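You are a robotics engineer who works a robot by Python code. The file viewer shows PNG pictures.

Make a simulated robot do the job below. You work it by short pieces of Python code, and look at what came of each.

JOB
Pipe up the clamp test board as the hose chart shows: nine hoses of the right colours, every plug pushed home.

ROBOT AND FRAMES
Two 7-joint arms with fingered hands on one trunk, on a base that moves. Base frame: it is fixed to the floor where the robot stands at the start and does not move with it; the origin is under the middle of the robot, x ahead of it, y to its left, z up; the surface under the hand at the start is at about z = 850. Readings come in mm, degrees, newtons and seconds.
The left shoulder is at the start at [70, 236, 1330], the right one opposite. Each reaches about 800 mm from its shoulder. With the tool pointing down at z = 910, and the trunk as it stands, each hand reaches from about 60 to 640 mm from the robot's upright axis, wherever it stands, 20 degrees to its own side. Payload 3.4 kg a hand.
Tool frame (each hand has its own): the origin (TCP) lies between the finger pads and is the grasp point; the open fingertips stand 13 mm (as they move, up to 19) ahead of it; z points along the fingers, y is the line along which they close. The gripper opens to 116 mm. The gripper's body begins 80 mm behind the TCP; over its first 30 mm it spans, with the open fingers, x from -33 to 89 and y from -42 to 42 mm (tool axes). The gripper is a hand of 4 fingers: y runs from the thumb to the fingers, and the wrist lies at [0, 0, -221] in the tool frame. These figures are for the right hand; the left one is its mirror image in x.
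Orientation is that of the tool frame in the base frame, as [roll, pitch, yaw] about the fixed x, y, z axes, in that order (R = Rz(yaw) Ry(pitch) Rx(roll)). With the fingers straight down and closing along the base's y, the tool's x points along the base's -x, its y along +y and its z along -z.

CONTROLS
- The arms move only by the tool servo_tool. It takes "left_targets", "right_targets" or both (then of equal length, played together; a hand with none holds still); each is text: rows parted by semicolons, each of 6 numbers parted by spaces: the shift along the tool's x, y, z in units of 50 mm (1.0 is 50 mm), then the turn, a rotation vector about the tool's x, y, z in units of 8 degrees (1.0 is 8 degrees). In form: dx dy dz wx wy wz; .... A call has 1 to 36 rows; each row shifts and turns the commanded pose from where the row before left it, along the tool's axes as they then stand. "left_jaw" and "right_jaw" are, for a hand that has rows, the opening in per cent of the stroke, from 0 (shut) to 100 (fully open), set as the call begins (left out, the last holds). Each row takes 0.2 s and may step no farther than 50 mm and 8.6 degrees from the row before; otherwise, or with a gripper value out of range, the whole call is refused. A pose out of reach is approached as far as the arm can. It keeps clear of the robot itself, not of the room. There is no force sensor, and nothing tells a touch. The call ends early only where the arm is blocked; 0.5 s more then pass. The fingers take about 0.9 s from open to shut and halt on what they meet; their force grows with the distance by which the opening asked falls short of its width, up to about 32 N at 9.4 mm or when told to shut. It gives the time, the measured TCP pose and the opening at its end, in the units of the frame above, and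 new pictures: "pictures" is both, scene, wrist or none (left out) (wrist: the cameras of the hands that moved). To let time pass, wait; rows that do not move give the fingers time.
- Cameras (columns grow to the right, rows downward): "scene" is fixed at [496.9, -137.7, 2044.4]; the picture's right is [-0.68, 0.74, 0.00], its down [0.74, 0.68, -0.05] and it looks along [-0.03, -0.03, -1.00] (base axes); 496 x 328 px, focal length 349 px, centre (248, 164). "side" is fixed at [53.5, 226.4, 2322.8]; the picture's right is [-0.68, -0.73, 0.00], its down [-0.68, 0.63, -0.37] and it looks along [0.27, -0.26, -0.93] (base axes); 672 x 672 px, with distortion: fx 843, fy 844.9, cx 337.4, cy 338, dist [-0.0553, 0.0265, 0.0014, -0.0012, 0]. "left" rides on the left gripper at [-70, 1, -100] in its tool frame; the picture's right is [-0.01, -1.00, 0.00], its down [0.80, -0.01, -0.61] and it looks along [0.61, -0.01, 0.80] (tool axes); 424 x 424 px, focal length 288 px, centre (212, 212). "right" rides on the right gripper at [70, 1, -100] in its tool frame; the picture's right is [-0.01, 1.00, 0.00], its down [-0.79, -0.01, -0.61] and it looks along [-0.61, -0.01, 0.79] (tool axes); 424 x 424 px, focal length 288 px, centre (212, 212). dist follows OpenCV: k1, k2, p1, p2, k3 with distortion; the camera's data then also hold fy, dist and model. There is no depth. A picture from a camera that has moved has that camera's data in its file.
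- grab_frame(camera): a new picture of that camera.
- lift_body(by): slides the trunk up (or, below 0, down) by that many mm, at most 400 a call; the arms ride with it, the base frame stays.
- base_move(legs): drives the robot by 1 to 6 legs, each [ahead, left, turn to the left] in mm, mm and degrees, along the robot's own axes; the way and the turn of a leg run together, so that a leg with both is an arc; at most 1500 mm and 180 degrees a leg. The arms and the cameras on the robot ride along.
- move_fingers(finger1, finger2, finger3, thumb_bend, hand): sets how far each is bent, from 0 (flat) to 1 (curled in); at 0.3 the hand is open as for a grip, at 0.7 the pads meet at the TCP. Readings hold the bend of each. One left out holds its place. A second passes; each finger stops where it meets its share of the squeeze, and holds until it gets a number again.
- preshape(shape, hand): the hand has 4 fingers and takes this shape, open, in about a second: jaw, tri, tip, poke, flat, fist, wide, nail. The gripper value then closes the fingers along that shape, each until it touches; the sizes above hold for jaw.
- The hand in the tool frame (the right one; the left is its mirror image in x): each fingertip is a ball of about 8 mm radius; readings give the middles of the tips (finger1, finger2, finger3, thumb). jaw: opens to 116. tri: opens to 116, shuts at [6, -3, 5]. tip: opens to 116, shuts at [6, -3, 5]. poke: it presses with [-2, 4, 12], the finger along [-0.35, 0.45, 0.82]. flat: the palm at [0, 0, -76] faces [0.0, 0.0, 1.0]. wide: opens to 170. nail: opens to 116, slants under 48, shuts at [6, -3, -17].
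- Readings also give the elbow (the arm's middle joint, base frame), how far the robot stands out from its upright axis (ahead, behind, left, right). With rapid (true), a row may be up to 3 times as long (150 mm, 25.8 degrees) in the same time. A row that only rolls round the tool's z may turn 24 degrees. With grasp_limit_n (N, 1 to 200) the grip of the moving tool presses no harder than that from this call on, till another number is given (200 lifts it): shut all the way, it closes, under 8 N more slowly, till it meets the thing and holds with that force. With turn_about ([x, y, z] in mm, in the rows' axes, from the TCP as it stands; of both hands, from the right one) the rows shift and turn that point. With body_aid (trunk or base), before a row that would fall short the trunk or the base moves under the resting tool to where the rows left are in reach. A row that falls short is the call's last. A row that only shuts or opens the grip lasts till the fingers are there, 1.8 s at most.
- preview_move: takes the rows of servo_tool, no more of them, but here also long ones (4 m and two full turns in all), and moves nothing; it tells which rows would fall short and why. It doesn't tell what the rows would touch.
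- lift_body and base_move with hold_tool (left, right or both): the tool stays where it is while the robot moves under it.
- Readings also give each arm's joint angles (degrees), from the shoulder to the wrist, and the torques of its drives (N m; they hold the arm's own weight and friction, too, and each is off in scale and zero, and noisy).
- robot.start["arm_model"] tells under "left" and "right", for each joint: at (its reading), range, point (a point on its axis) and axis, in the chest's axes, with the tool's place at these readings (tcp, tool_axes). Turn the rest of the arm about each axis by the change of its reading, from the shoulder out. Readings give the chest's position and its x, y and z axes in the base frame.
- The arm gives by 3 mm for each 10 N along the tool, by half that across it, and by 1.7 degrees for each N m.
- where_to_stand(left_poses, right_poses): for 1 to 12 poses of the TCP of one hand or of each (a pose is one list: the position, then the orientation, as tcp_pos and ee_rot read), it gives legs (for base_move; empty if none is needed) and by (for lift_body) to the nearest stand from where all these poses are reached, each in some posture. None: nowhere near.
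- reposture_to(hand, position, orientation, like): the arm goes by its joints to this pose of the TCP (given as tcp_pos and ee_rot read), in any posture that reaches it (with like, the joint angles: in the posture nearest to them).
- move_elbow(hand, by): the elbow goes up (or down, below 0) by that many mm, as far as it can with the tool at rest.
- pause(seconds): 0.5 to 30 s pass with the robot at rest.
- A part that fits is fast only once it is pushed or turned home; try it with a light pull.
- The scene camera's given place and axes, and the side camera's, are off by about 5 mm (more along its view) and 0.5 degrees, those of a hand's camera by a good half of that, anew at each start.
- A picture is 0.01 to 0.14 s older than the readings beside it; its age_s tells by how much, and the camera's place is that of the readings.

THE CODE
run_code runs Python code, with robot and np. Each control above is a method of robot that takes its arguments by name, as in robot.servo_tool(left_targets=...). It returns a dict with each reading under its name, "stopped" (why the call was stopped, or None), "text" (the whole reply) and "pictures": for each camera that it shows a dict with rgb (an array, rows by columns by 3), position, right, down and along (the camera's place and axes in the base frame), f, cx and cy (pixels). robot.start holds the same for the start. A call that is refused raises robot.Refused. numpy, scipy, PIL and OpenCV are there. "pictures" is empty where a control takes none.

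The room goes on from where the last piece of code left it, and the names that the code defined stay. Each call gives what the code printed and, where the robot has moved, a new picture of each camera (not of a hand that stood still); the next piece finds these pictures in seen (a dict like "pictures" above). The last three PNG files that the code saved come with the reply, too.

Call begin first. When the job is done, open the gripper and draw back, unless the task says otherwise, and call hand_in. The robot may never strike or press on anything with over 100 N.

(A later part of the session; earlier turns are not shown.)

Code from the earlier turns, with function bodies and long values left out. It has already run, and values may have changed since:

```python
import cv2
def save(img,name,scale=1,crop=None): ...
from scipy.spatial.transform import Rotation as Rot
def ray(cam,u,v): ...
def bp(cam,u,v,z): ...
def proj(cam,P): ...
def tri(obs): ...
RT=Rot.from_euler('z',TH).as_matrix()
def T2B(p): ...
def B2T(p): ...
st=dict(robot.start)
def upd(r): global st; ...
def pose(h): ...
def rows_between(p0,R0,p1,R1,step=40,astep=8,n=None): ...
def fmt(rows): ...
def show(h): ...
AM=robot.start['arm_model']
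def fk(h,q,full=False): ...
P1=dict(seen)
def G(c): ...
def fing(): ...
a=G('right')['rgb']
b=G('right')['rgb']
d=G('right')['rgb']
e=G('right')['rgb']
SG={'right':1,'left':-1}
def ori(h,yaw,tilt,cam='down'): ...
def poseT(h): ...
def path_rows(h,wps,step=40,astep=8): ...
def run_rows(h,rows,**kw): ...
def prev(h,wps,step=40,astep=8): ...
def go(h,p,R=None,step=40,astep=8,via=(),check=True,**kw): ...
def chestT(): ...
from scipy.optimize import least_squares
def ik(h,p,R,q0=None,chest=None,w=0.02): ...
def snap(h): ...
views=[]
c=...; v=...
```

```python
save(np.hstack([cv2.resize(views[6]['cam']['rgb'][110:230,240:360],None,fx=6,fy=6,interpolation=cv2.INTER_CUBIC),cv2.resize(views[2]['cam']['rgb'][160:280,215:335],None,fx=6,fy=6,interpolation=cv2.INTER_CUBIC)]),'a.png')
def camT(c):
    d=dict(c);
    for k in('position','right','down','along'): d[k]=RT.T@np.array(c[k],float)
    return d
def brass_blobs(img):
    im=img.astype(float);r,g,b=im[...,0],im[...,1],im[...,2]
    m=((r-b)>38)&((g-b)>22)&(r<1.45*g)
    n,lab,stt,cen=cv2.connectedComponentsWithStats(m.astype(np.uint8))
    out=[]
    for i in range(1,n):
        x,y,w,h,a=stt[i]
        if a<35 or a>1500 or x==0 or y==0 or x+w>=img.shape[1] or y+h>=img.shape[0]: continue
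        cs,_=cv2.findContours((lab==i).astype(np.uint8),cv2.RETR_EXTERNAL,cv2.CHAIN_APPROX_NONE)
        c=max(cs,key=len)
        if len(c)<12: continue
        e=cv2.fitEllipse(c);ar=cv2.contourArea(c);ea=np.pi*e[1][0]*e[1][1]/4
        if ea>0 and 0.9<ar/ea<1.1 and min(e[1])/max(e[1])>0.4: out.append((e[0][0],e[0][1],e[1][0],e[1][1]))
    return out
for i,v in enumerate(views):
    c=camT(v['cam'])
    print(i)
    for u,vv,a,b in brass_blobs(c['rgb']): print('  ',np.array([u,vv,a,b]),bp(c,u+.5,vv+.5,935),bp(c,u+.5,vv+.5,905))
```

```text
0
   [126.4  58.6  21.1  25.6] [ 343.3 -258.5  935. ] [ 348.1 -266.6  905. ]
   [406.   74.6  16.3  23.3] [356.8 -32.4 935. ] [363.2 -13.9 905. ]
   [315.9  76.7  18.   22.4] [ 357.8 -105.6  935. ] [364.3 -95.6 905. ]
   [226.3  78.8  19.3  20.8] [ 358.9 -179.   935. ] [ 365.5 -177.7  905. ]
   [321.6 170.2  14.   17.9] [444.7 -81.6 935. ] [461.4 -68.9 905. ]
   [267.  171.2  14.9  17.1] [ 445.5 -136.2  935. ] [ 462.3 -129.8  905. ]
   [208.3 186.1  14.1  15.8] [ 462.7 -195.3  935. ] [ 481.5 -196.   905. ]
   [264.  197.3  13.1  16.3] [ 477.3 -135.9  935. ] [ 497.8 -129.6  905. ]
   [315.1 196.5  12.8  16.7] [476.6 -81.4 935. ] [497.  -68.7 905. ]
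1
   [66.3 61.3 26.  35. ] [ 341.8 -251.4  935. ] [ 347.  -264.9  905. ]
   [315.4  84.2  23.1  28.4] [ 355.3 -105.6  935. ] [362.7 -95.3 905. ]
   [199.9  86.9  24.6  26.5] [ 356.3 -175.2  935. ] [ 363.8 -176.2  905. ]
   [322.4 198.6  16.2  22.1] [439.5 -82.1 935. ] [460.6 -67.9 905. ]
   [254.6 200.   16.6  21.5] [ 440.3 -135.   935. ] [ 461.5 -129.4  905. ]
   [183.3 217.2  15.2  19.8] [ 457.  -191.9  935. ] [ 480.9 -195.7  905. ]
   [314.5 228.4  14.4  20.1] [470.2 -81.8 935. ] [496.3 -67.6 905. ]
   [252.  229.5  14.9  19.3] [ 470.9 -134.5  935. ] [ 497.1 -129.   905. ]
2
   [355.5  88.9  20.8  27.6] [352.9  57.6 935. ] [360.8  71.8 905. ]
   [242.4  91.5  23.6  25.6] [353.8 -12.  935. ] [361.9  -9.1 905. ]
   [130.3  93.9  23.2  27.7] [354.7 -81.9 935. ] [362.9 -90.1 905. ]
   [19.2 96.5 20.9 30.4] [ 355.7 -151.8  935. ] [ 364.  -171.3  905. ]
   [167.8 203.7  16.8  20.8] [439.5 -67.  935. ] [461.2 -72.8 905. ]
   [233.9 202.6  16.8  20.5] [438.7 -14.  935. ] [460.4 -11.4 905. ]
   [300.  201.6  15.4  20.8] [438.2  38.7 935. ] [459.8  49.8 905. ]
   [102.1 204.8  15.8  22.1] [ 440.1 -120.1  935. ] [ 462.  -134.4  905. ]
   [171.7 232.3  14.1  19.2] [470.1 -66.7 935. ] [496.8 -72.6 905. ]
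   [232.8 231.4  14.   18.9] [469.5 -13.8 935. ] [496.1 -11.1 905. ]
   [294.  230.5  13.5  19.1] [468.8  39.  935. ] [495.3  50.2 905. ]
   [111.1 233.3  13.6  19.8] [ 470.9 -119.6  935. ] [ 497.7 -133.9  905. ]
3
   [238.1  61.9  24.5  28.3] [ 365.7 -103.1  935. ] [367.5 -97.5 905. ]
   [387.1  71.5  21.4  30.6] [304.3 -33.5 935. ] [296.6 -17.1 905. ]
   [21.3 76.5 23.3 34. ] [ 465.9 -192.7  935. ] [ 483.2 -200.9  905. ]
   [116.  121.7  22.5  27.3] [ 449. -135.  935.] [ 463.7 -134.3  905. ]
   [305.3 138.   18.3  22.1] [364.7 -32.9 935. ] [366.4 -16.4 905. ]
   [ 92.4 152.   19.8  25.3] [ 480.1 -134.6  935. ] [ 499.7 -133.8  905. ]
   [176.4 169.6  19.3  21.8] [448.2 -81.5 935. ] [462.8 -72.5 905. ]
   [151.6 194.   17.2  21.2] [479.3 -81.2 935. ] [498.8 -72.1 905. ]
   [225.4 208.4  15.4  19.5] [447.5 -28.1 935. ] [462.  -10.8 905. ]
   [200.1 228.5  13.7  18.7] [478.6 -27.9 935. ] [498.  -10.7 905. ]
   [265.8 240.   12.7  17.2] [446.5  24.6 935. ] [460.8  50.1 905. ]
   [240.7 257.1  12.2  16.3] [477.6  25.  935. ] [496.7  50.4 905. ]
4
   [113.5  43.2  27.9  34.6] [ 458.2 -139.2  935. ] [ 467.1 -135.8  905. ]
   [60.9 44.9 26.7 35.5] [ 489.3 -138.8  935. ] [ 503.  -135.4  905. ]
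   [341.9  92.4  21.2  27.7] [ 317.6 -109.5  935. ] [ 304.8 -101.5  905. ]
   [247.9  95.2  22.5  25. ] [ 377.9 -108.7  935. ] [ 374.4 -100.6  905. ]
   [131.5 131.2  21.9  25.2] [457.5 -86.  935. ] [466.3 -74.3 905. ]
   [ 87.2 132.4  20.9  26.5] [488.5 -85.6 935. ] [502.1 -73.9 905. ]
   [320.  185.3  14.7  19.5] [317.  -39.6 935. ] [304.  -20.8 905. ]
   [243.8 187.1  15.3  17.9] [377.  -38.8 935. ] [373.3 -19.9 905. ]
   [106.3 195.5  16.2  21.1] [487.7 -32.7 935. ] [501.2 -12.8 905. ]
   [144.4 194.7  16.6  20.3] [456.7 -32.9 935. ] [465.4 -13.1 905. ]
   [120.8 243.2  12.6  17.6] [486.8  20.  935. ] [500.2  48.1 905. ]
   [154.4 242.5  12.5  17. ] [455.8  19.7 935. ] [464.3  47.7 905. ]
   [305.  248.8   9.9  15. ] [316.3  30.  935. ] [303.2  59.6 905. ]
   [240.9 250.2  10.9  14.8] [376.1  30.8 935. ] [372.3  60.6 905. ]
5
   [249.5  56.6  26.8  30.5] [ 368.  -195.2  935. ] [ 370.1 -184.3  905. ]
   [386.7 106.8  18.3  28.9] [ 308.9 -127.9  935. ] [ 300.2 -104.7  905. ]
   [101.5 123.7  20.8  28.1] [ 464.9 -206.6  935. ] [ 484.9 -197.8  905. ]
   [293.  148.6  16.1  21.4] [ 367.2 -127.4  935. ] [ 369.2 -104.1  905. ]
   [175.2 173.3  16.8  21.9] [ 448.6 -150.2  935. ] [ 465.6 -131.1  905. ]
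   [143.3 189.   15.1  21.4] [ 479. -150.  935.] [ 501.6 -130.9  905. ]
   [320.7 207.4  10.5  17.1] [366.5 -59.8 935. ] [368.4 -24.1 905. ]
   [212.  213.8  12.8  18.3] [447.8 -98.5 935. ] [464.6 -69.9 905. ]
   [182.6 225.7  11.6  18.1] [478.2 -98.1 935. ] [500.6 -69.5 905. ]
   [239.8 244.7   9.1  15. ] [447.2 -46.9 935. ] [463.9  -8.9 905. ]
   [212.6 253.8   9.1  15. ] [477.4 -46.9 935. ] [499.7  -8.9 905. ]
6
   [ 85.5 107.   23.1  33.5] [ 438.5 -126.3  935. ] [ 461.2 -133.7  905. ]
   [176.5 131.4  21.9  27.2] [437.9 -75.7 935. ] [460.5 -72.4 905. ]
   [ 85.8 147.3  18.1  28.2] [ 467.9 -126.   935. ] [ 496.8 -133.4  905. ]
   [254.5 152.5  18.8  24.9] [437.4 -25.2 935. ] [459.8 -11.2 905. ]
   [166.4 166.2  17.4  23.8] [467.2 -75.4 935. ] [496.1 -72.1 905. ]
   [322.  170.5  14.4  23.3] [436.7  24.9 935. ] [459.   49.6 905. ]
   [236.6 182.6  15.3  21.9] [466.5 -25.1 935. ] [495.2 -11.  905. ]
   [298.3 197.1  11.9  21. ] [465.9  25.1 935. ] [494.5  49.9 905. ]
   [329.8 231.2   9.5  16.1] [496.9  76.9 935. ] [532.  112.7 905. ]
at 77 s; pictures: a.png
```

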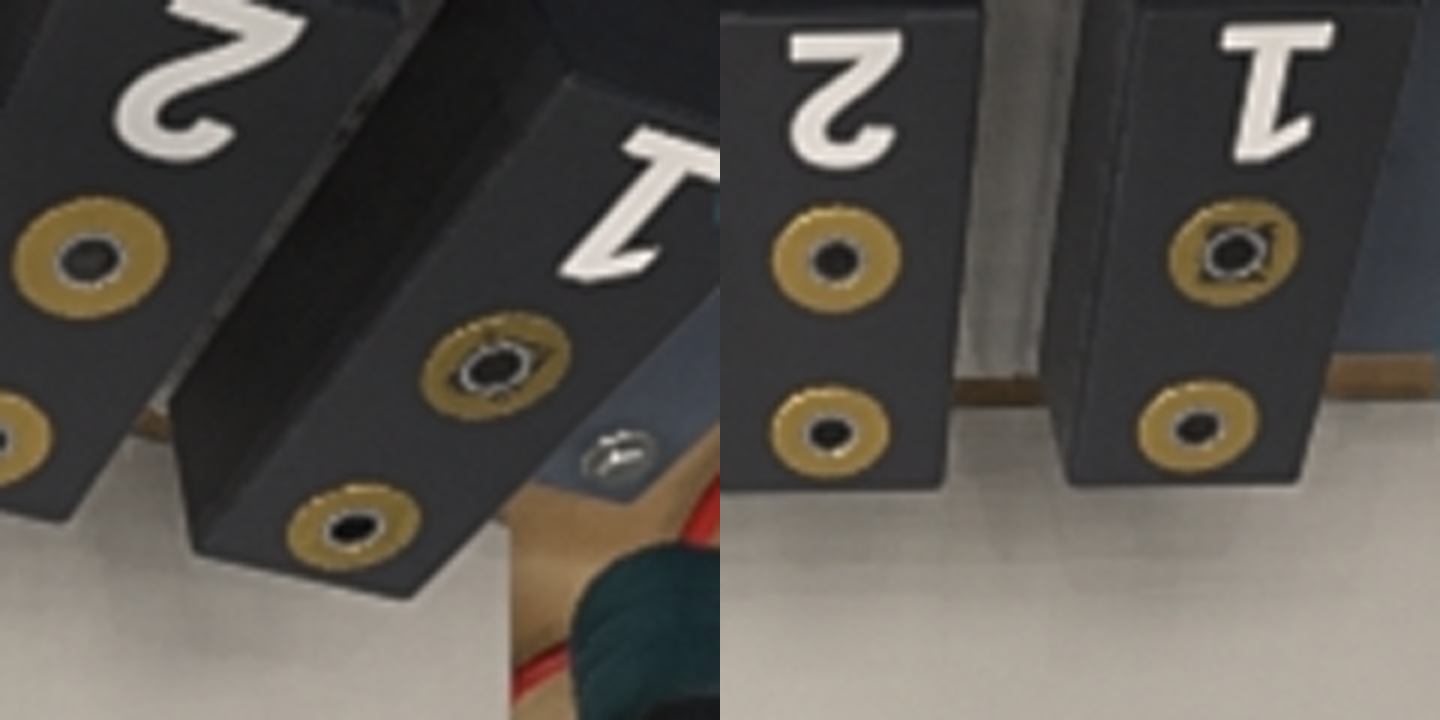

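```python
for p,R in [([330,-40,1010],ori('right',20,0)),([330,-150,1010],ori('right',30,0)),([340,-200,1030],ori('right',90,-15)),([400,-130,990],ori('right',90,25)),([400,-60,1010],ori('right',130,0))]:
    try:
        go('right',p,R);views.append(snap('right'));show('right')
    except RuntimeError as e: print('skip',str(e)[:200])
PORT={}
for i,Lp in enumerate([50,-11,-72,-133]):
    PORT['V%dF'%(i+1)]=np.array([462,Lp,905.]);PORT['V%dR'%(i+1)]=np.array([498,Lp,905.])
PORT['IN']=np.array([483,-197,905.]);PORT['AIR']=np.array([348,-266,905.])
for n,Lp in zip('ABCD',[68,-14,-96,-178]):
    PORT[n+'R']=np.array([367,Lp,900.]);PORT[n+'F']=np.array([297,Lp,900.])
CAMN={'right':dict(t=np.array([70,1,-100.])),'left':dict(t=np.array([-70,1,-100.]))}
def gather(views,tol=14):
    obs=[]
    for i,v in enumerate(views):
        c=camT(v['cam'])
        for u,vv,a,b in brass_blobs(c['rgb']):
            d={n:np.linalg.norm(bp(c,u+.5,vv+.5,P[2])[:2]-P[:2]) for n,P in PORT.items()}
            n=min(d,key=d.get)
            if d[n]<tol: obs.append((i,n,u+.5,vv+.5))
    return obs
def camM(c): return np.stack([c['right'],c['down'],c['along']],1)
def BA(views,obs,use='cam',pn=0.0):
    names=sorted(PORT);hs=sorted(set(v['h'] for v in views));nv=len(views)
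    Cs=[camT(v['cam']) for v in views]
    rel={}
    for h in hs:
        ts=[v['R'].T@(c['position']-v['p']) for v,c in zip(views,Cs) if v['h']==h]
        Rs=Rot.from_matrix([v['R'].T@camM(c) for v,c in zip(views,Cs) if v['h']==h]).mean().as_matrix()
        rel[h]=(np.mean(ts,0),Rs)
    base=[]
    for v,c in zip(views,Cs):
        if use=='cam': base.append((c['position'],Rot.from_matrix(camM(c)).as_matrix()))
        else: base.append((v['p']+v['R']@rel[v['h']][0],v['R']@rel[v['h']][1]))
    def f(x):
        P=x[:3*len(names)].reshape(-1,3);o=3*len(names);res=[]
        cs=[]
        for i,v in enumerate(views):
            k=o+6*hs.index(v['h']);p,R=base[i]
            p=p+R@x[k:k+3];R=R@Rot.from_rotvec(x[k+3:k+6]/100).as_matrix()
            if pn:
                j=o+6*len(hs)+6*i;p=p+x[j:j+3];R=R@Rot.from_rotvec(x[j+3:j+6]/100).as_matrix()
            cs.append((p,R))
        for i,n,u,vv in obs:
            p,R=cs[i];q=R.T@(P[names.index(n)]-p)
            res+=[(212+287.8*q[0]/q[2]-u)/0.3,(212+287.8*q[1]/q[2]-vv)/0.3]
        res=np.r_[res,(P-np.array([PORT[n] for n in names])).ravel()/50]
        if pn: res=np.r_[res,(x[o+6*len(hs):].reshape(-1,6)/np.array([pn]*3+[pn*.3]*3)).ravel()]
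        return res
    x0=np.r_[np.array([PORT[n] for n in names]).ravel(),np.zeros(6*len(hs)+(6*nv if pn else 0))]
    r=least_squares(f,x0,loss='soft_l1',f_scale=2)
    o=3*len(names)
    print(use,'rms px',0.3*np.sqrt(np.mean(r.fun[:2*len(obs)]**2)),'mount',np.round(r.x[o:o+6*len(hs)],2).tolist())
    if pn: print(np.round(r.x[o+6*len(hs):].reshape(-1,6),2).tolist())
    return {n:r.x[3*i:3*i+3] for i,n in enumerate(names)},{h:r.x[o+6*k:o+6*k+6] for k,h in enumerate(hs)},rel
obs=gather(views);print(len(obs))
Pn,M,rel=BA(views,obs,'tcp')
Pn,M,rel=BA(views,obs,'cam')
Pn,M,rel=BA(views,obs,'cam',0.5)
for n in Pn: print(n,Pn[n],sum(o[1]==n for o in obs))
```

```text
right T [ 330.4  -40.7 1011.2] x [-0.94, -0.34, -0.0] z [0.0, -0.0, -1.0] w 115.9 q [48.3, 23.7, -74.2, 103.5, -127.9, 95.0, 142.0] elb [ 211.4 -322.1 1220.7]
right T [ 328.3 -149.6 1010.7] x [-0.87, -0.5, 0.0] z [-0.0, -0.0, -1.0] w 115.9 q [47.6, 44.9, -72.7, 114.3, -122.2, 89.0, 124.6] elb [ 174.  -411.  1255.2]
right T [ 342.1 -202.3 1029.3] x [0.0, -0.97, 0.26] z [-0.0, -0.26, -0.97] w 115.9 q [59.3, 44.8, -82.8, 112.2, -121.4, 98.4, 66.7] elb [ 198.2 -410.8 1283.4]
right T [ 398.7 -127.   990.7] x [0.0, -0.91, -0.42] z [-0.0, 0.42, -0.91] w 115.9 q [47.6, 46.1, -70.5, 94.8, -100.1, 63.0, 39.4] elb [ 171.3 -416.6 1259.9]
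right T [ 400.4  -62.2 1009.8] x [0.64, -0.77, 0.0] z [0.01, 0.0, -1.0] w 115.9 q [62.8, 24.1, -84.2, 89.7, -115.3, 84.2, 25.2] elb [ 240.  -323.3 1274.7]
125
tcp rms px 0.7452252381575243 mount [-0.27, 5.3, 0.64, -0.66, 0.81, -0.4]
cam rms px 0.7572527437123409 mount [-0.46, 4.25, 4.01, -0.31, 0.54, 0.11]
cam rms px 0.5110726891184356 mount [-0.08, 3.44, 3.6, -0.63, 0.38, -0.03]
[[-0.44, 0.13, -0.3, 0.18, 0.03, 0.03], [0.47, -0.17, 0.11, -0.06, -0.1, 0.07], [-0.19, 0.44, 0.39, -0.03, 0.11, 0.01], [-0.02, -0.38, -0.33, 0.1, -0.1, 0.08], [-0.34, -0.03, 0.56, -0.02, 0.03, 0.04], [-0.15, -0.68, -0.62, 0.12, 0.06, -0.12], [0.34, 0.06, 0.54, -0.09, -0.01, -0.08], [-0.09, -0.12, 0.09, -0.0, 0.01, -0.1], [0.57, 0.13, 0.15, -0.12, -0.07, 0.01], [0.24, 0.14, -0.16, 0.01, -0.05, -0.01], [-0.59, 0.13, -0.08, -0.05, 0.1, 0.02], [0.21, 0.24, -0.34, -0.01, -0.0, 0.04]]
AF [296.4  76.9 895. ] 3
AIR [ 354.6 -266.4  900.5] 4
AR [369.3  77.8 895.6] 4
BF [298.   -7.8 895.2] 5
BR [370.7  -6.8 895.2] 10
CF [299.2 -92.5 895.1] 7
CR [372.  -91.4 895.1] 11
DF [ 300.3 -177.2  894.8] 2
DR [ 373.2 -176.1  895. ] 6
IN [ 483.1 -194.5  911.1] 4
V1F [461.7  49.2 911.3] 5
V1R [499.9  52.2 907.9] 7
V2F [462.5 -10.4 911.2] 9
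V2R [497.4  -9.9 911.2] 9
V3F [463.4 -70.2 911.2] 11
V3R [498.2 -69.8 911.2] 10
V4F [ 464.3 -130.   911.1] 9
V4R [ 499.1 -129.6  911.2] 9
at 85 s; pictures: scene, right, side
```

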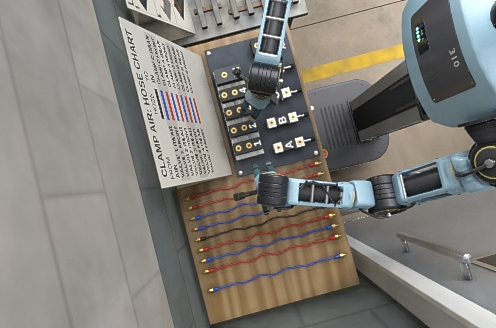

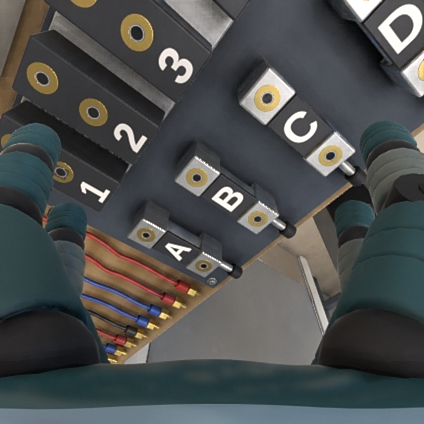

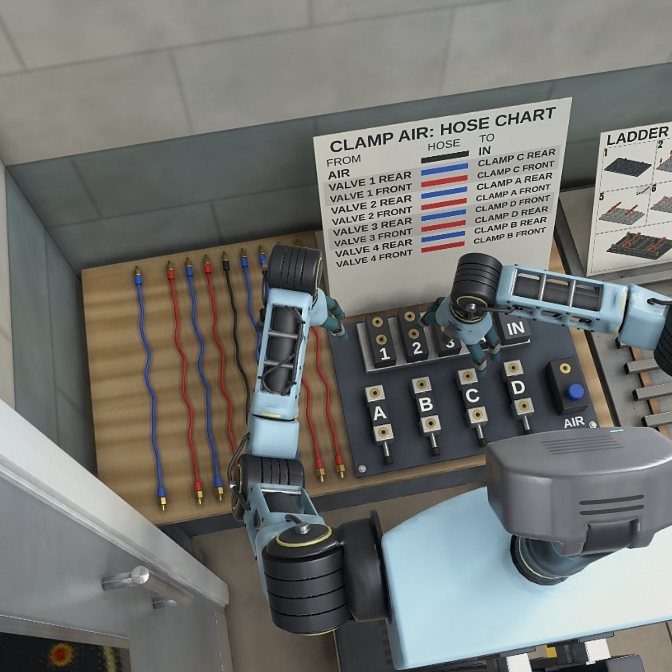

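```python
PORT.update(Pn);PORT['V1R']=np.array([496.5,50,911.2])
for p,R in [([450,-130,985],ori('right',30,35)),([380,-150,1000],ori('right',40,-20))]:
    try:
        go('right',p,R);views.append(snap('right'));show('right')
    except RuntimeError as e: print('skip',str(e)[:200])
go('right',[380,-320,1080],ori('right',20,10));show('right')
for p,R in [([440,60,1030],ori('left',0,0,'up')),([440,-20,1020],ori('left',0,25,'up')),([420,-50,1000],ori('left',-20,45,'up')),([340,20,990],ori('left',-20,35,'up')),([400,20,1010],ori('left',30,10,'up')),([400,40,1010],ori('left',80,0,'up')),([400,60,1000],ori('left',80,-20,'up')),([400,20,1010],ori('left',130,-15,'up')),([400,0,1010],ori('left',60,15,'up'))]:
    try:
        go('left',p,R);views.append(snap('left'));show('left')
    except RuntimeError as e: print('skip',str(e)[:300])
lv=[v['cam']['rgb'] for v in views if v['h']=='left']
while len(lv)%4: lv.append(lv[0]*0)
save(np.vstack([np.hstack(lv[i:i+4]) for i in range(0,len(lv),4)]),'a.png',0.8)
```

```text
right T [ 449.7 -130.4  984.6] x [-0.71, -0.41, -0.58] z [0.5, 0.29, -0.82] w 115.9 q [33.9, 45.9, -63.8, 105.0, -145.9, 50.6, 119.1] elb [ 135.  -414.7 1225.7]
right T [ 380.6 -148.1 1000.5] x [-0.72, -0.6, 0.34] z [-0.26, -0.22, -0.94] w 115.9 q [54.6, 23.3, -72.4, 79.6, -118.1, 105.6, 102.5] elb [ 227.1 -324.9 1247.6]
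right T [ 381.3 -322.9 1080.8] x [-0.92, -0.34, -0.17] z [0.16, 0.06, -0.99] w 115.9 q [40.6, 74.6, -52.3, 115.4, -107.9, 76.0, 106.9] elb [  81.6 -493.4 1329.7]
left T [ 439.2   61.3 1031.9] x [-1.0, -0.0, 0.0] z [0.0, -0.0, -1.0] w 116.0 q [31.3, -3.9, -26.6, 81.5, 11.4, -110.8, 119.6] elb [ 178.7  202.5 1169.8]
left T [ 438.6  -19.2 1019.1] x [-0.91, 0.0, -0.42] z [0.42, 0.0, -0.91] w 116.0 q [21.6, -4.7, -43.2, 90.5, -6.2, -91.3, 133.3] elb [ 133.8  190.5 1145.3]
left T [419.9 -50.7 999.3] x [-0.67, 0.24, -0.71] z [0.66, -0.25, -0.71] w 116.0 q [13.2, 8.1, -53.5, 99.7, -11.5, -64.3, 129.6] elb [  95.8  248.3 1128.5]
left T [340.2  17.4 991. ] x [-0.77, 0.28, -0.58] z [0.54, -0.2, -0.82] w 116.0 q [2.9, 21.2, -51.3, 118.8, -5.1, -74.4, 127.1] elb [  47.3  312.7 1128.5]
left T [ 399.9   22.  1009.8] x [-0.85, -0.5, -0.17] z [0.15, 0.09, -0.99] w 116.0 q [20.7, -7.5, -35.0, 89.8, -3.4, -107.0, 155.2] elb [ 130.4  183.2 1146.3]
skip left hand would fall short: row 4, 5, 6, 7 (row 4: the arm would meet the robot's body; short by 3.0 mm and 7.0 degrees; another posture of the arm reaches the last pose; with body_aid the robot looks for a place from which the rows are in reach)
left fingertips at the last pose, as now bent (base f
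skip left hand would fall short: row 5, 6, 7, 8 (row 5: the arm would meet the robot's body; short by 3.0 mm and 4.0 degrees; another posture of the arm reaches the last pose; with body_aid the robot looks for a place from which the rows are in reach)
left fingertips at the last pose, as now bent (base f
skip left hand would fall short: row 3, 4, 5, 6, 7, 8, 9, 10, 11, 12, 13 (row 3: the arm would meet the robot's body; short by 1.0 mm and 4.0 degrees; another posture of the arm reaches the last pose; with body_aid the robot looks for a place from which the rows are in reach)
left fingertips at the last 
skip left hand would fall short: row 3, 4 (row 3: the arm would meet the robot's body; short by 6.0 mm and 8.0 degrees; another posture of the arm reaches the last pose; with body_aid the robot looks for a place from which the rows are in reach)
left fingertips at the last pose, as now bent (base frame):
at 100 s; pictures: scene, right, left, side, a.png
```

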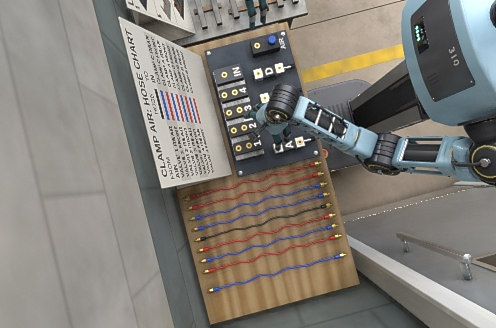

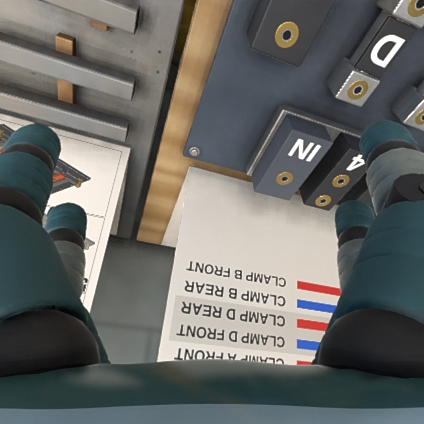

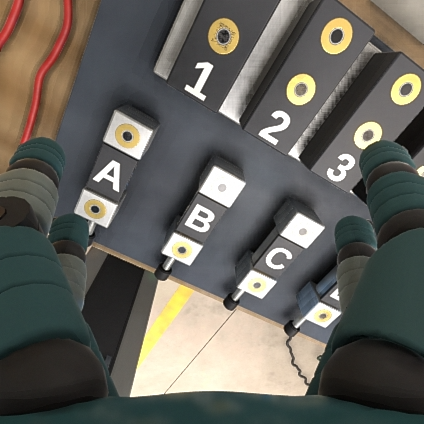

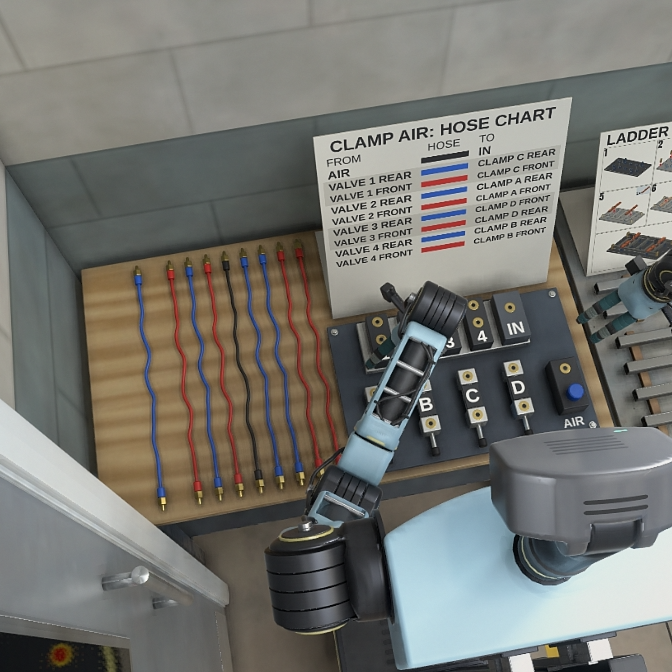

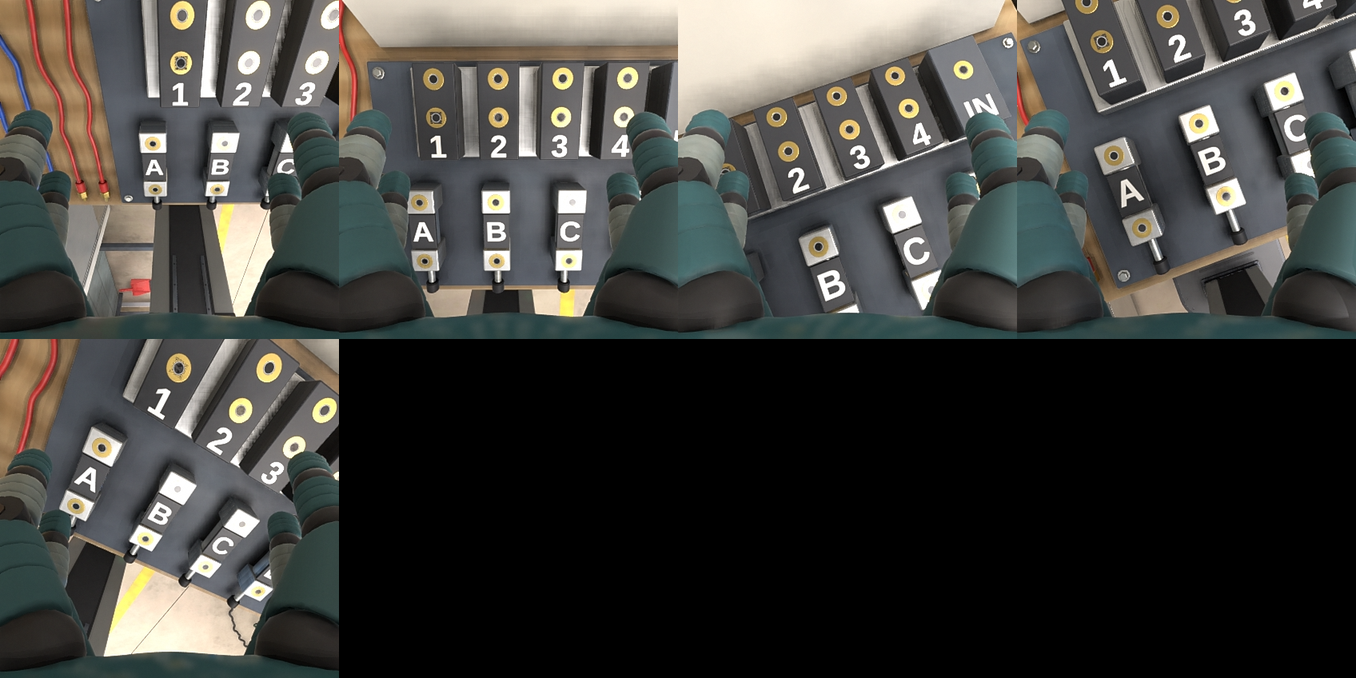

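```python
for p,R in [([400,30,1010],ori('left',-50,0,'up')),([400,40,1010],ori('left',90,0,'down')@np.eye(3)),([400,30,1010],ori('left',40,0,'down')),([400,30,1000],ori('left',-10,15,'down')),([420,10,985],ori('left',-35,30,'down')),([390,40,1000],ori('left',-60,0,'down'))]:
    try:
        go('left',p,R);views.append(snap('left'));show('left')
    except RuntimeError as e: print('skip',str(e)[:300])
obs=gather(views,8);print(len(obs))
Pn,M,rel=BA(views,obs,'tcp',0.5)
print(rel)
Pn,M,rel=BA(views,obs,'cam',0.5)
for n in Pn: print(n,Pn[n],sum(o[1]==n for o in obs))
```

```text
left T [ 401.5   29.1 1010.2] x [-0.65, 0.76, 0.0] z [0.0, 0.0, -1.0] w 116.0 q [32.9, 4.8, -44.3, 86.1, 26.2, -106.1, 86.5] elb [ 183.4  237.1 1173.7]
left T [ 399.4   40.2 1011.4] x [0.01, 1.0, 0.0] z [0.0, -0.0, -1.0] w 116.0 q [36.9, 11.1, -50.6, 88.2, 35.2, -103.5, 50.9] elb [ 191.5  266.4 1185.2]
left T [ 399.6   30.8 1008.8] x [0.77, 0.64, -0.0] z [-0.0, -0.0, -1.0] w 116.0 q [43.6, 13.6, -59.5, 86.2, 43.6, -98.9, 6.6] elb [ 214.2  272.  1202.8]
left T [400.5  29.6 999.9] x [0.95, -0.16, 0.25] z [0.25, -0.04, -0.97] w 116.0 q [47.4, 23.2, -73.8, 98.8, 38.6, -85.3, -29.9] elb [ 216.2  314.1 1219.8]
left T [419.8  10.7 984.8] x [0.71, -0.5, 0.5] z [0.41, -0.29, -0.86] w 116.0 q [46.0, 30.5, -79.1, 101.6, 31.5, -61.0, -49.8] elb [ 201.6  347.6 1222. ]
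left T [390.3  40.5 999.9] x [0.5, -0.87, 0.0] z [0.0, -0.0, -1.0] w 116.0 q [59.7, 22.3, -82.5, 89.8, 62.0, -85.0, -83.0] elb [ 241.6  312.  1261.1]
204
tcp rms px 0.12311837168554815 mount [-0.3, -1.59, 1.53, 0.17, -0.01, -0.25, 0.5, 3.62, 2.88, -0.51, 0.39, -0.11]
[[0.01, 0.16, -0.17, 0.03, 0.07, -0.05], [-0.68, 0.1, 0.36, 0.07, 0.02, 0.06], [-0.29, 0.34, 0.5, 0.03, 0.04, -0.11], [0.13, -0.58, -0.25, 0.09, -0.08, 0.01], [-0.3, 0.44, 0.01, -0.04, 0.05, 0.04], [0.19, -0.41, -0.6, 0.11, -0.08, 0.02], [0.28, -0.11, 0.24, -0.06, -0.03, -0.03], [0.59, 0.06, -0.63, -0.09, -0.06, -0.15], [0.07, 0.69, 0.31, -0.15, 0.13, 0.06], [-0.28, 0.28, 0.15, -0.08, 0.06, 0.02], [0.37, -0.69, -0.69, 0.16, -0.06, -0.02], [-0.23, -0.04, 0.2, -0.04, -0.01, 0.22], [0.0, 0.0, -0.0, 0.0, -0.0, -0.0], [0.53, -0.08, -0.11, -0.04, -0.05, -0.04], [0.22, -0.24, -0.02, 0.03, -0.0, 0.1], [-0.45, -0.27, -0.07, 0.0, -0.05, 0.08], [0.42, -0.32, 0.78, 0.12, 0.02, -0.02], [-0.1, 0.62, -0.05, -0.08, -0.11, -0.05], [0.49, 0.24, -0.16, 0.12, 0.05, -0.09], [-0.58, 0.32, -0.06, -0.1, 0.01, 0.02], [-0.21, 0.25, -0.21, -0.04, 0.11, -0.09], [-0.1, -0.19, -0.03, 0.08, 0.11, -0.03], [-0.17, -0.15, -0.05, 0.01, -0.08, -0.01], [0.68, -0.21, -0.2, 0.07, 0.05, 0.13], [-0.53, -0.18, 0.93, -0.27, -0.09, -0.03]]
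{'left': (array([ -69.9,    0.5, -100.1]), array([[-0. ,  0.8,  0.6],
       [-1. , -0. , -0. ],
       [-0. , -0.6,  0.8]])), 'right': (array([  70. ,    0.1, -100. ]), array([[-0. , -0.8, -0.6],
       [ 1. , -0. , -0. ],
       [ 0. , -0.6,  0.8]]))}
cam rms px 0.1225063406307584 mount [0.16, -1.73, 2.21, 0.21, -0.16, -0.12, 0.15, 3.66, 3.75, -0.48, 0.26, 0.09]
[[-0.46, 0.1, -0.28, 0.18, 0.03, 0.01], [0.39, -0.23, 0.12, -0.05, -0.11, 0.04], [-0.05, 0.47, 0.34, 0.0, 0.06, -0.04], [0.04, -0.42, -0.37, 0.12, -0.08, 0.04], [-0.37, -0.05, 0.52, -0.05, 0.04, 0.05], [-0.2, -0.75, -0.57, 0.13, 0.07, -0.1], [0.46, -0.13, 0.37, -0.09, -0.04, -0.05], [-0.06, -0.07, 0.08, -0.01, -0.02, -0.09], [0.5, 0.04, 0.24, -0.14, -0.02, 0.0], [0.12, 0.21, -0.03, -0.03, -0.02, -0.01], [-0.6, 0.16, -0.14, -0.01, 0.09, 0.04], [0.19, 0.17, -0.22, -0.02, -0.07, 0.18], [0.0, 0.0, 0.0, 0.0, 0.0, 0.0], [-0.08, 0.11, -0.09, 0.01, 0.06, -0.07], [-0.36, -0.26, -0.57, 0.03, 0.02, 0.06], [-0.94, -0.22, -0.26, -0.08, -0.03, 0.04], [0.71, -0.26, -0.06, 0.12, 0.0, 0.01], [-0.1, -0.29, 0.46, -0.0, 0.02, 0.0], [0.56, 0.38, -0.42, 0.17, 0.01, 0.02], [0.57, -0.17, -0.26, 0.08, -0.11, 0.05], [0.28, 0.47, -0.23, -0.07, 0.02, -0.15], [0.44, 0.43, 0.28, -0.09, 0.12, -0.03], [-0.28, 0.22, 0.04, 0.01, -0.01, 0.01], [-0.34, 0.41, 0.39, 0.04, 0.02, 0.02], [-0.49, -0.37, 0.75, -0.22, -0.07, -0.05]]
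AF [296.7  77.1 894.7] 10
AIR [ 354.3 -266.3  900.6] 4
AR [369.6  78.  895. ] 11
BF [298.   -7.6 895. ] 11
BR [370.8  -6.7 895. ] 16
CF [299.1 -92.4 895.1] 8
CR [371.9 -91.5 895.1] 15
DF [ 300.2 -177.1  894.8] 4
DR [ 373.  -176.2  895. ] 8
IN [ 482.9 -194.7  911. ] 6
V1F [461.7  49.2 910.9] 14
V1R [496.7  49.7 910.8] 12
V2F [462.5 -10.6 911. ] 16
V2R [497.4 -10.1 910.9] 14
V3F [463.4 -70.3 910.9] 15
V3R [498.1 -70.  911. ] 15
V4F [ 464.1 -130.2  911. ] 13
V4R [ 499.  -129.8  911. ] 12
at 111 s; pictures: scene, left, side
```

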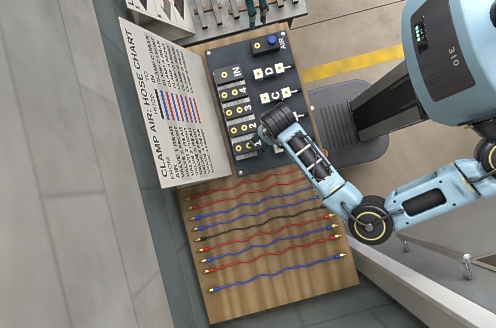

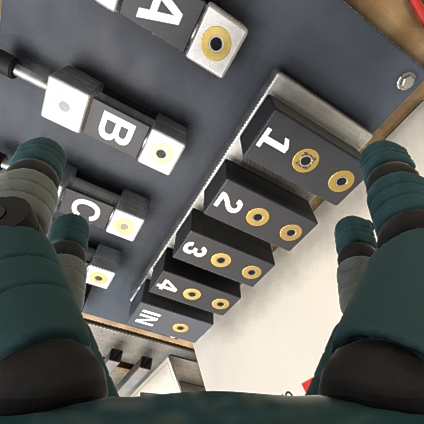

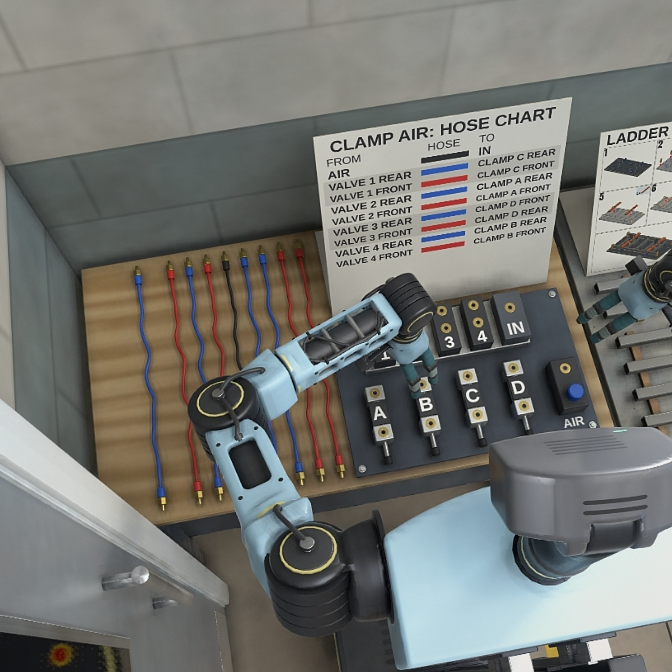

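```python
PORT.update(Pn)
PnT,MT,_=BA(views,obs,'tcp',0.5);PnC,MC,rel=BA(views,obs,'cam',0.5)
for n in PORT: PORT[n]=(PnT[n]+PnC[n])/2
MOUNT={}
for h in rel:
    m=(MT[h]+MC[h])/2;t,R=rel[h]
    MOUNT[h]=(t+R@m[:3],R@Rot.from_rotvec(m[3:]/100).as_matrix());print(h,np.round(MOUNT[h][0],2).tolist())
def snap(h):
    c=camT(G(h));p,R=poseT(h);t,Rr=rel[h]
    R2=Rot.from_matrix(camM(c)).as_matrix()@Rr.T;p2=c['position']-R2@t
    Rm=Rot.from_matrix([R,R2]).mean().as_matrix()
    pm=(p+p2)/2
    return mkview(h,pm,Rm,c['rgb'])
def mkview(h,p,R,rgb):
    t,Rc=MOUNT[h];Rw=R@Rc
    return dict(h=h,p=p,R=R,rgb=rgb,position=p+R@t,right=Rw[:,0],down=Rw[:,1],along=Rw[:,2],f=287.8,cx=212.,cy=212.,tips=np.array(st[h+'_fingertips']))
# fixed cameras
FIX={}
for name in('side','scene'):
    c=camT(P1[name]);img=c['rgb'].astype(float)
    print(name,{n:np.round(proj(c,P),1).tolist() for n,P in PORT.items()})
go('left',[420,150,1050],ori('left',0,10,'down'))
go('left',[420,230,1060],ori('left',-90,10,'down')@np.eye(3)) if False else None
show('left')
save(P1['scene']['rgb'],'a.png',8,(210,30,330,170))
```

```text
tcp rms px 0.12311812789930572 mount [-0.3, -1.59, 1.53, 0.17, -0.01, -0.25, 0.5, 3.62, 2.88, -0.51, 0.39, -0.11]
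[[0.01, 0.16, -0.17, 0.03, 0.07, -0.05], [-0.68, 0.1, 0.36, 0.07, 0.02, 0.06], [-0.29, 0.34, 0.5, 0.03, 0.04, -0.11], [0.13, -0.58, -0.25, 0.09, -0.08, 0.01], [-0.3, 0.44, 0.01, -0.04, 0.05, 0.04], [0.19, -0.41, -0.6, 0.11, -0.08, 0.02], [0.28, -0.11, 0.24, -0.06, -0.03, -0.03], [0.59, 0.06, -0.63, -0.09, -0.06, -0.15], [0.07, 0.69, 0.31, -0.15, 0.13, 0.06], [-0.28, 0.28, 0.15, -0.08, 0.06, 0.02], [0.37, -0.69, -0.69, 0.16, -0.06, -0.02], [-0.23, -0.04, 0.2, -0.04, -0.01, 0.22], [-0.0, 0.0, 0.0, 0.0, -0.0, -0.0], [0.53, -0.08, -0.11, -0.04, -0.05, -0.04], [0.22, -0.24, -0.02, 0.03, -0.0, 0.1], [-0.45, -0.27, -0.07, 0.0, -0.05, 0.08], [0.42, -0.32, 0.78, 0.12, 0.02, -0.02], [-0.1, 0.62, -0.05, -0.08, -0.11, -0.05], [0.49, 0.24, -0.16, 0.12, 0.05, -0.09], [-0.58, 0.32, -0.06, -0.1, 0.01, 0.02], [-0.21, 0.25, -0.21, -0.04, 0.11, -0.09], [-0.1, -0.19, -0.03, 0.08, 0.11, -0.03], [-0.17, -0.15, -0.05, 0.01, -0.08, -0.01], [0.68, -0.21, -0.2, 0.07, 0.05, 0.13], [-0.53, -0.18, 0.93, -0.27, -0.09, -0.03]]
cam rms px 0.1225060249488655 mount [0.16, -1.73, 2.21, 0.21, -0.16, -0.12, 0.15, 3.66, 3.75, -0.48, 0.26, 0.09]
[[-0.46, 0.1, -0.28, 0.18, 0.03, 0.01], [0.39, -0.23, 0.12, -0.05, -0.11, 0.04], [-0.05, 0.47, 0.34, 0.0, 0.06, -0.04], [0.04, -0.42, -0.37, 0.12, -0.08, 0.04], [-0.37, -0.05, 0.52, -0.05, 0.04, 0.05], [-0.2, -0.75, -0.57, 0.13, 0.07, -0.1], [0.46, -0.13, 0.37, -0.09, -0.04, -0.05], [-0.06, -0.07, 0.08, -0.01, -0.02, -0.09], [0.5, 0.04, 0.24, -0.14, -0.02, 0.0], [0.12, 0.21, -0.03, -0.03, -0.02, -0.01], [-0.6, 0.16, -0.14, -0.01, 0.09, 0.04], [0.19, 0.17, -0.22, -0.02, -0.07, 0.18], [-0.0, 0.0, -0.0, -0.0, -0.0, 0.0], [-0.08, 0.11, -0.09, 0.01, 0.06, -0.07], [-0.36, -0.26, -0.57, 0.03, 0.02, 0.06], [-0.94, -0.22, -0.26, -0.08, -0.03, 0.04], [0.7, -0.26, -0.06, 0.12, 0.0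, 0.01], [-0.1, -0.29, 0.46, -0.0, 0.02, 0.0], [0.56, 0.38, -0.42, 0.17, 0.01, 0.02], [0.57, -0.17, -0.26, 0.08, -0.11, 0.05], [0.28, 0.47, -0.23, -0.07, 0.02, -0.15], [0.44, 0.43, 0.28, -0.09, 0.12, -0.03], [-0.28, 0.22, 0.04, 0.01, -0.01, 0.01], [-0.34, 0.41, 0.39, 0.04, 0.02, 0.02], [-0.49, -0.37, 0.75, -0.22, -0.07, -0.05]]
left [-70.06, 0.57, -97.56]
right [65.11, 0.4, -99.55]
side {'V1F': [378.7, 342.7], 'V1R': [374.8, 325.1], 'V2F': [411.2, 337.1], 'V2R': [407.1, 319.5], 'V3F': [443.4, 331.4], 'V3R': [439.1, 314.0], 'V4F': [475.5, 325.8], 'V4R': [470.8, 308.5], 'IN': [507.3, 310.9], 'AIR': [562.3, 371.9], 'AR': [372.2, 396.3], 'AF': [380.4, 435.7], 'BR': [418.8, 387.9], 'BF': [427.8, 426.9], 'CR': [465.0, 379.6], 'CF': [474.8, 418.2], 'DR': [510.6, 371.4], 'DF': [521.2, 409.7]}
scene {'V1F': [248.7, 146.1], 'V1R': [238.3, 148.9], 'V2F': [244.0, 128.4], 'V2R': [233.6, 131.2], 'V3F': [239.2, 110.8], 'V3R': [228.9, 113.5], 'V4F': [234.5, 93.3], 'V4R': [224.2, 96.0], 'IN': [224.1, 75.8], 'AIR': [256.6, 46.6], 'AR': [278.0, 148.1], 'AF': [299.4, 142.4], 'BR': [271.2, 123.4], 'BF': [292.5, 117.8], 'CR': [264.5, 98.9], 'CF': [285.7, 93.2], 'DR': [257.8, 74.5], 'DF': [279.0, 68.9]}
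left T [ 419.5  150.6 1050.1] x [0.99, 0.0, 0.17] z [0.17, 0.0, -0.99] w 116.0 q [55.1, 42.8, -71.0, 106.7, 55.8, -86.3, -29.9] elb [ 199.7  401.2 1273.9]
at 113 s; pictures: scene, left, side, a.png
```

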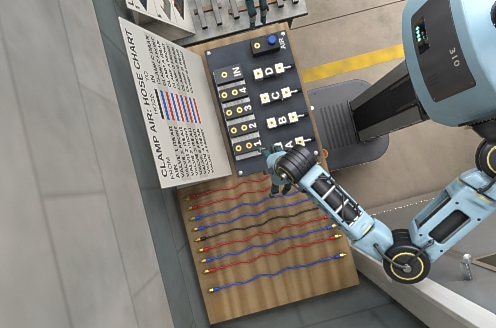

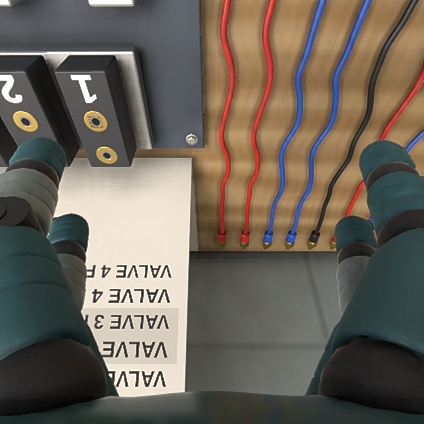

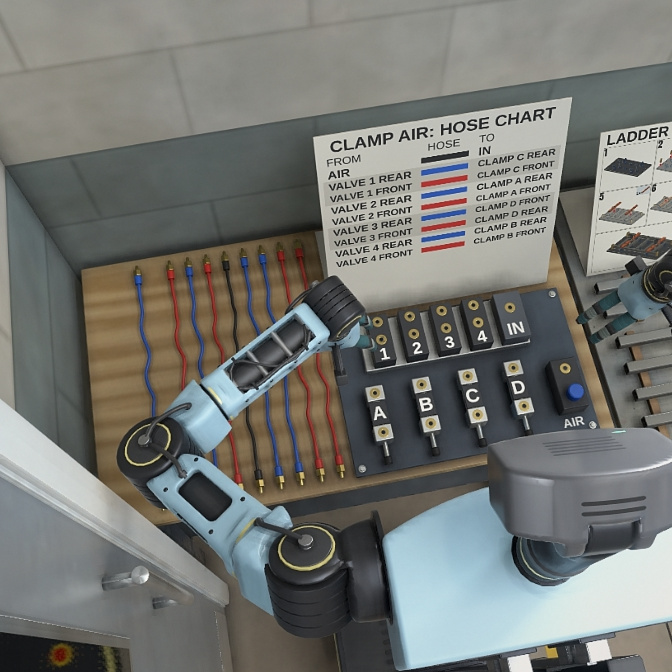

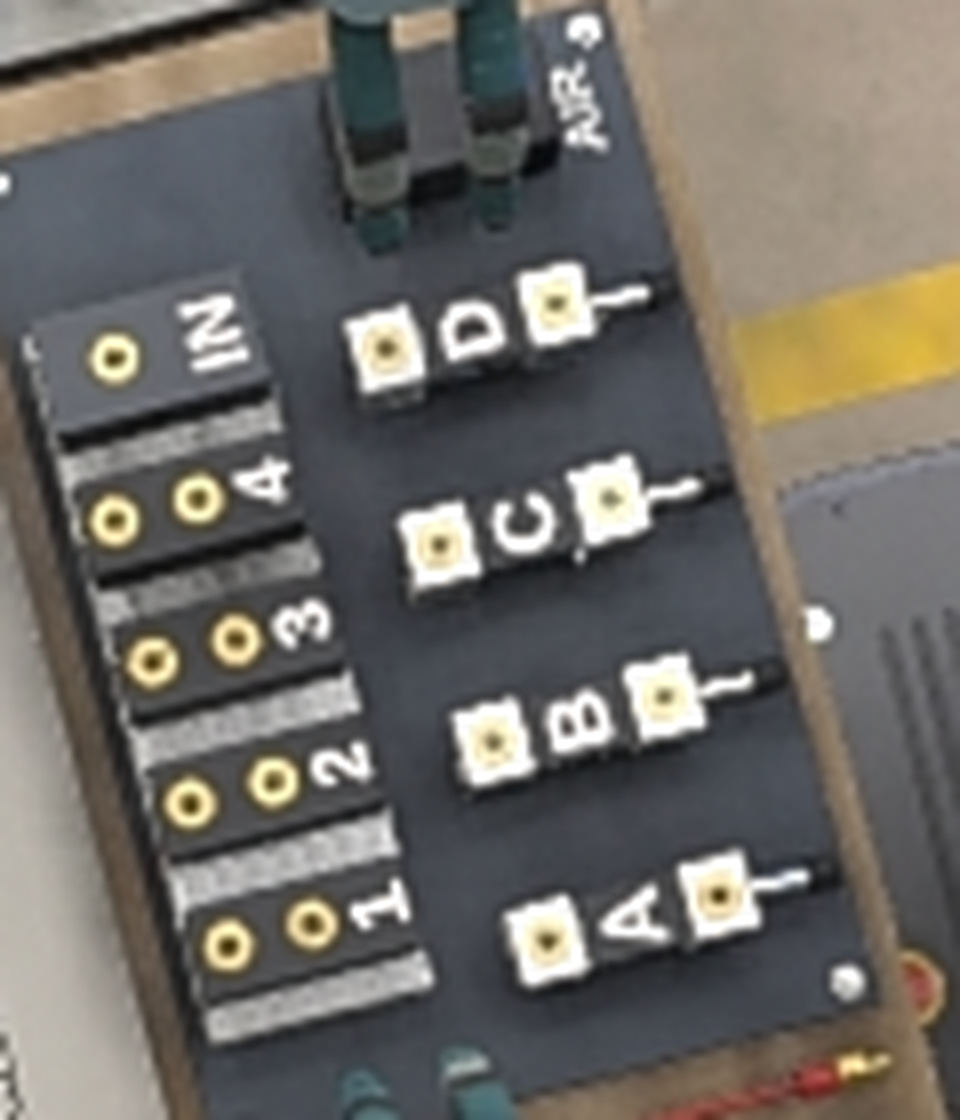

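```python
upd(robot.move_elbow(hand='left',by=-90));show('left')
upd(robot.base_move(legs=[[0,-70,0]]));print(st['robot x, y, heading'],chestT()[0]);show('left');show('right')
def refine_fixed(name,img,off,names):
    c=camT(P1[name]);pts=[];uv=[]
    g=cv2.cvtColor(img,cv2.COLOR_RGB2GRAY).astype(float)
    big=cv2.GaussianBlur(cv2.resize(g,None,fx=8,fy=8,interpolation=cv2.INTER_CUBIC),(0,0),4)
    for n in names:
        u,v=(proj(c,PORT[n])+off)*8;r=13;u=int(u);v=int(v)
        w=big[v-r:v+r+1,u-r:u+r+1];j,i=np.unravel_index(np.argmin(w),w.shape)
        pts.append(PORT[n]);uv.append([(u-r+i+.5)/8,(v-r+j+.5)/8])
    pts=np.array(pts);uv=np.array(uv);R0=Rot.from_matrix(camM(c)).as_matrix()
    def mk(x):
        d=dict(c);R=R0@Rot.from_rotvec(np.radians(x[3:])).as_matrix();d['position']=c['position']+R0@x[:3];d['right'],d['down'],d['along']=R.T;return d
    r=least_squares(lambda x:np.r_[(proj(mk(x),pts)-uv).ravel()/0.2,x/np.array([5,5,10,.5,.5,.5])],np.zeros(6),loss='soft_l1')
    print(name,r.x,np.abs(r.fun[:-6]).max()*0.2,np.sqrt(np.mean(r.fun[:-6]**2))*0.2)
    d=mk(r.x);d.pop('rgb');return d
FIX['side']=refine_fixed('side',P1['side']['rgb'],np.array([3,-3.2]),list(PORT))
FIX['scene']=refine_fixed('scene',P1['scene']['rgb'],np.array([0.3,-0.4]),[n for n in PORT if n!='AIR'])
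sdT,scT=FIX['side'],FIX['scene']
print('handle',tri([(sdT,140,575),(scT,467,257.5)]))
save(G('scene')['rgb'],'a.png',5,(320,190,496,328))
save(G('side')['rgb'],'b.png',3,(0,372,300,672))
```

```text
left T [ 419.5  150.  1050.3] x [0.99, 0.0, 0.17] z [0.17, 0.0, -0.99] w 116.0 q [31.6, 29.9, -41.5, 106.6, 37.1, -101.5, -44.3] elb [ 164.3  351.6 1190.4]
[-85.2, -26.6, -33.9] [ -54.4  -75.2 1389.9]
left T [ 418.9   76.5 1048.4] x [0.98, 0.0, 0.18] z [0.18, 0.0, -0.98] w 116.0 q [31.6, 29.8, -41.7, 106.7, 36.8, -101.5, -44.2] elb [ 162.6  282.6 1191.4]
right T [ 379.1 -396.8 1077.8] x [-0.92, -0.34, -0.17] z [0.16, 0.07, -0.98] w 115.9 q [40.4, 74.7, -52.4, 115.7, -108.1, 75.7, 107.2] elb [  85.4 -565.7 1331.3]
side [ 1.2  1.3 -0.6 -0.2 -0.2  0.2] 0.6581511357641148 0.1825473839334834
scene [-0.1 -0.1  6.2 -0.1 -0.  -0.1] 0.1280702760143413 0.04811128926963663
handle (array([  71.4,  438.3, 1270.1]), [1.7, 1.7])
at 116 s; pictures: scene, right, left, side, a.png, b.png
```

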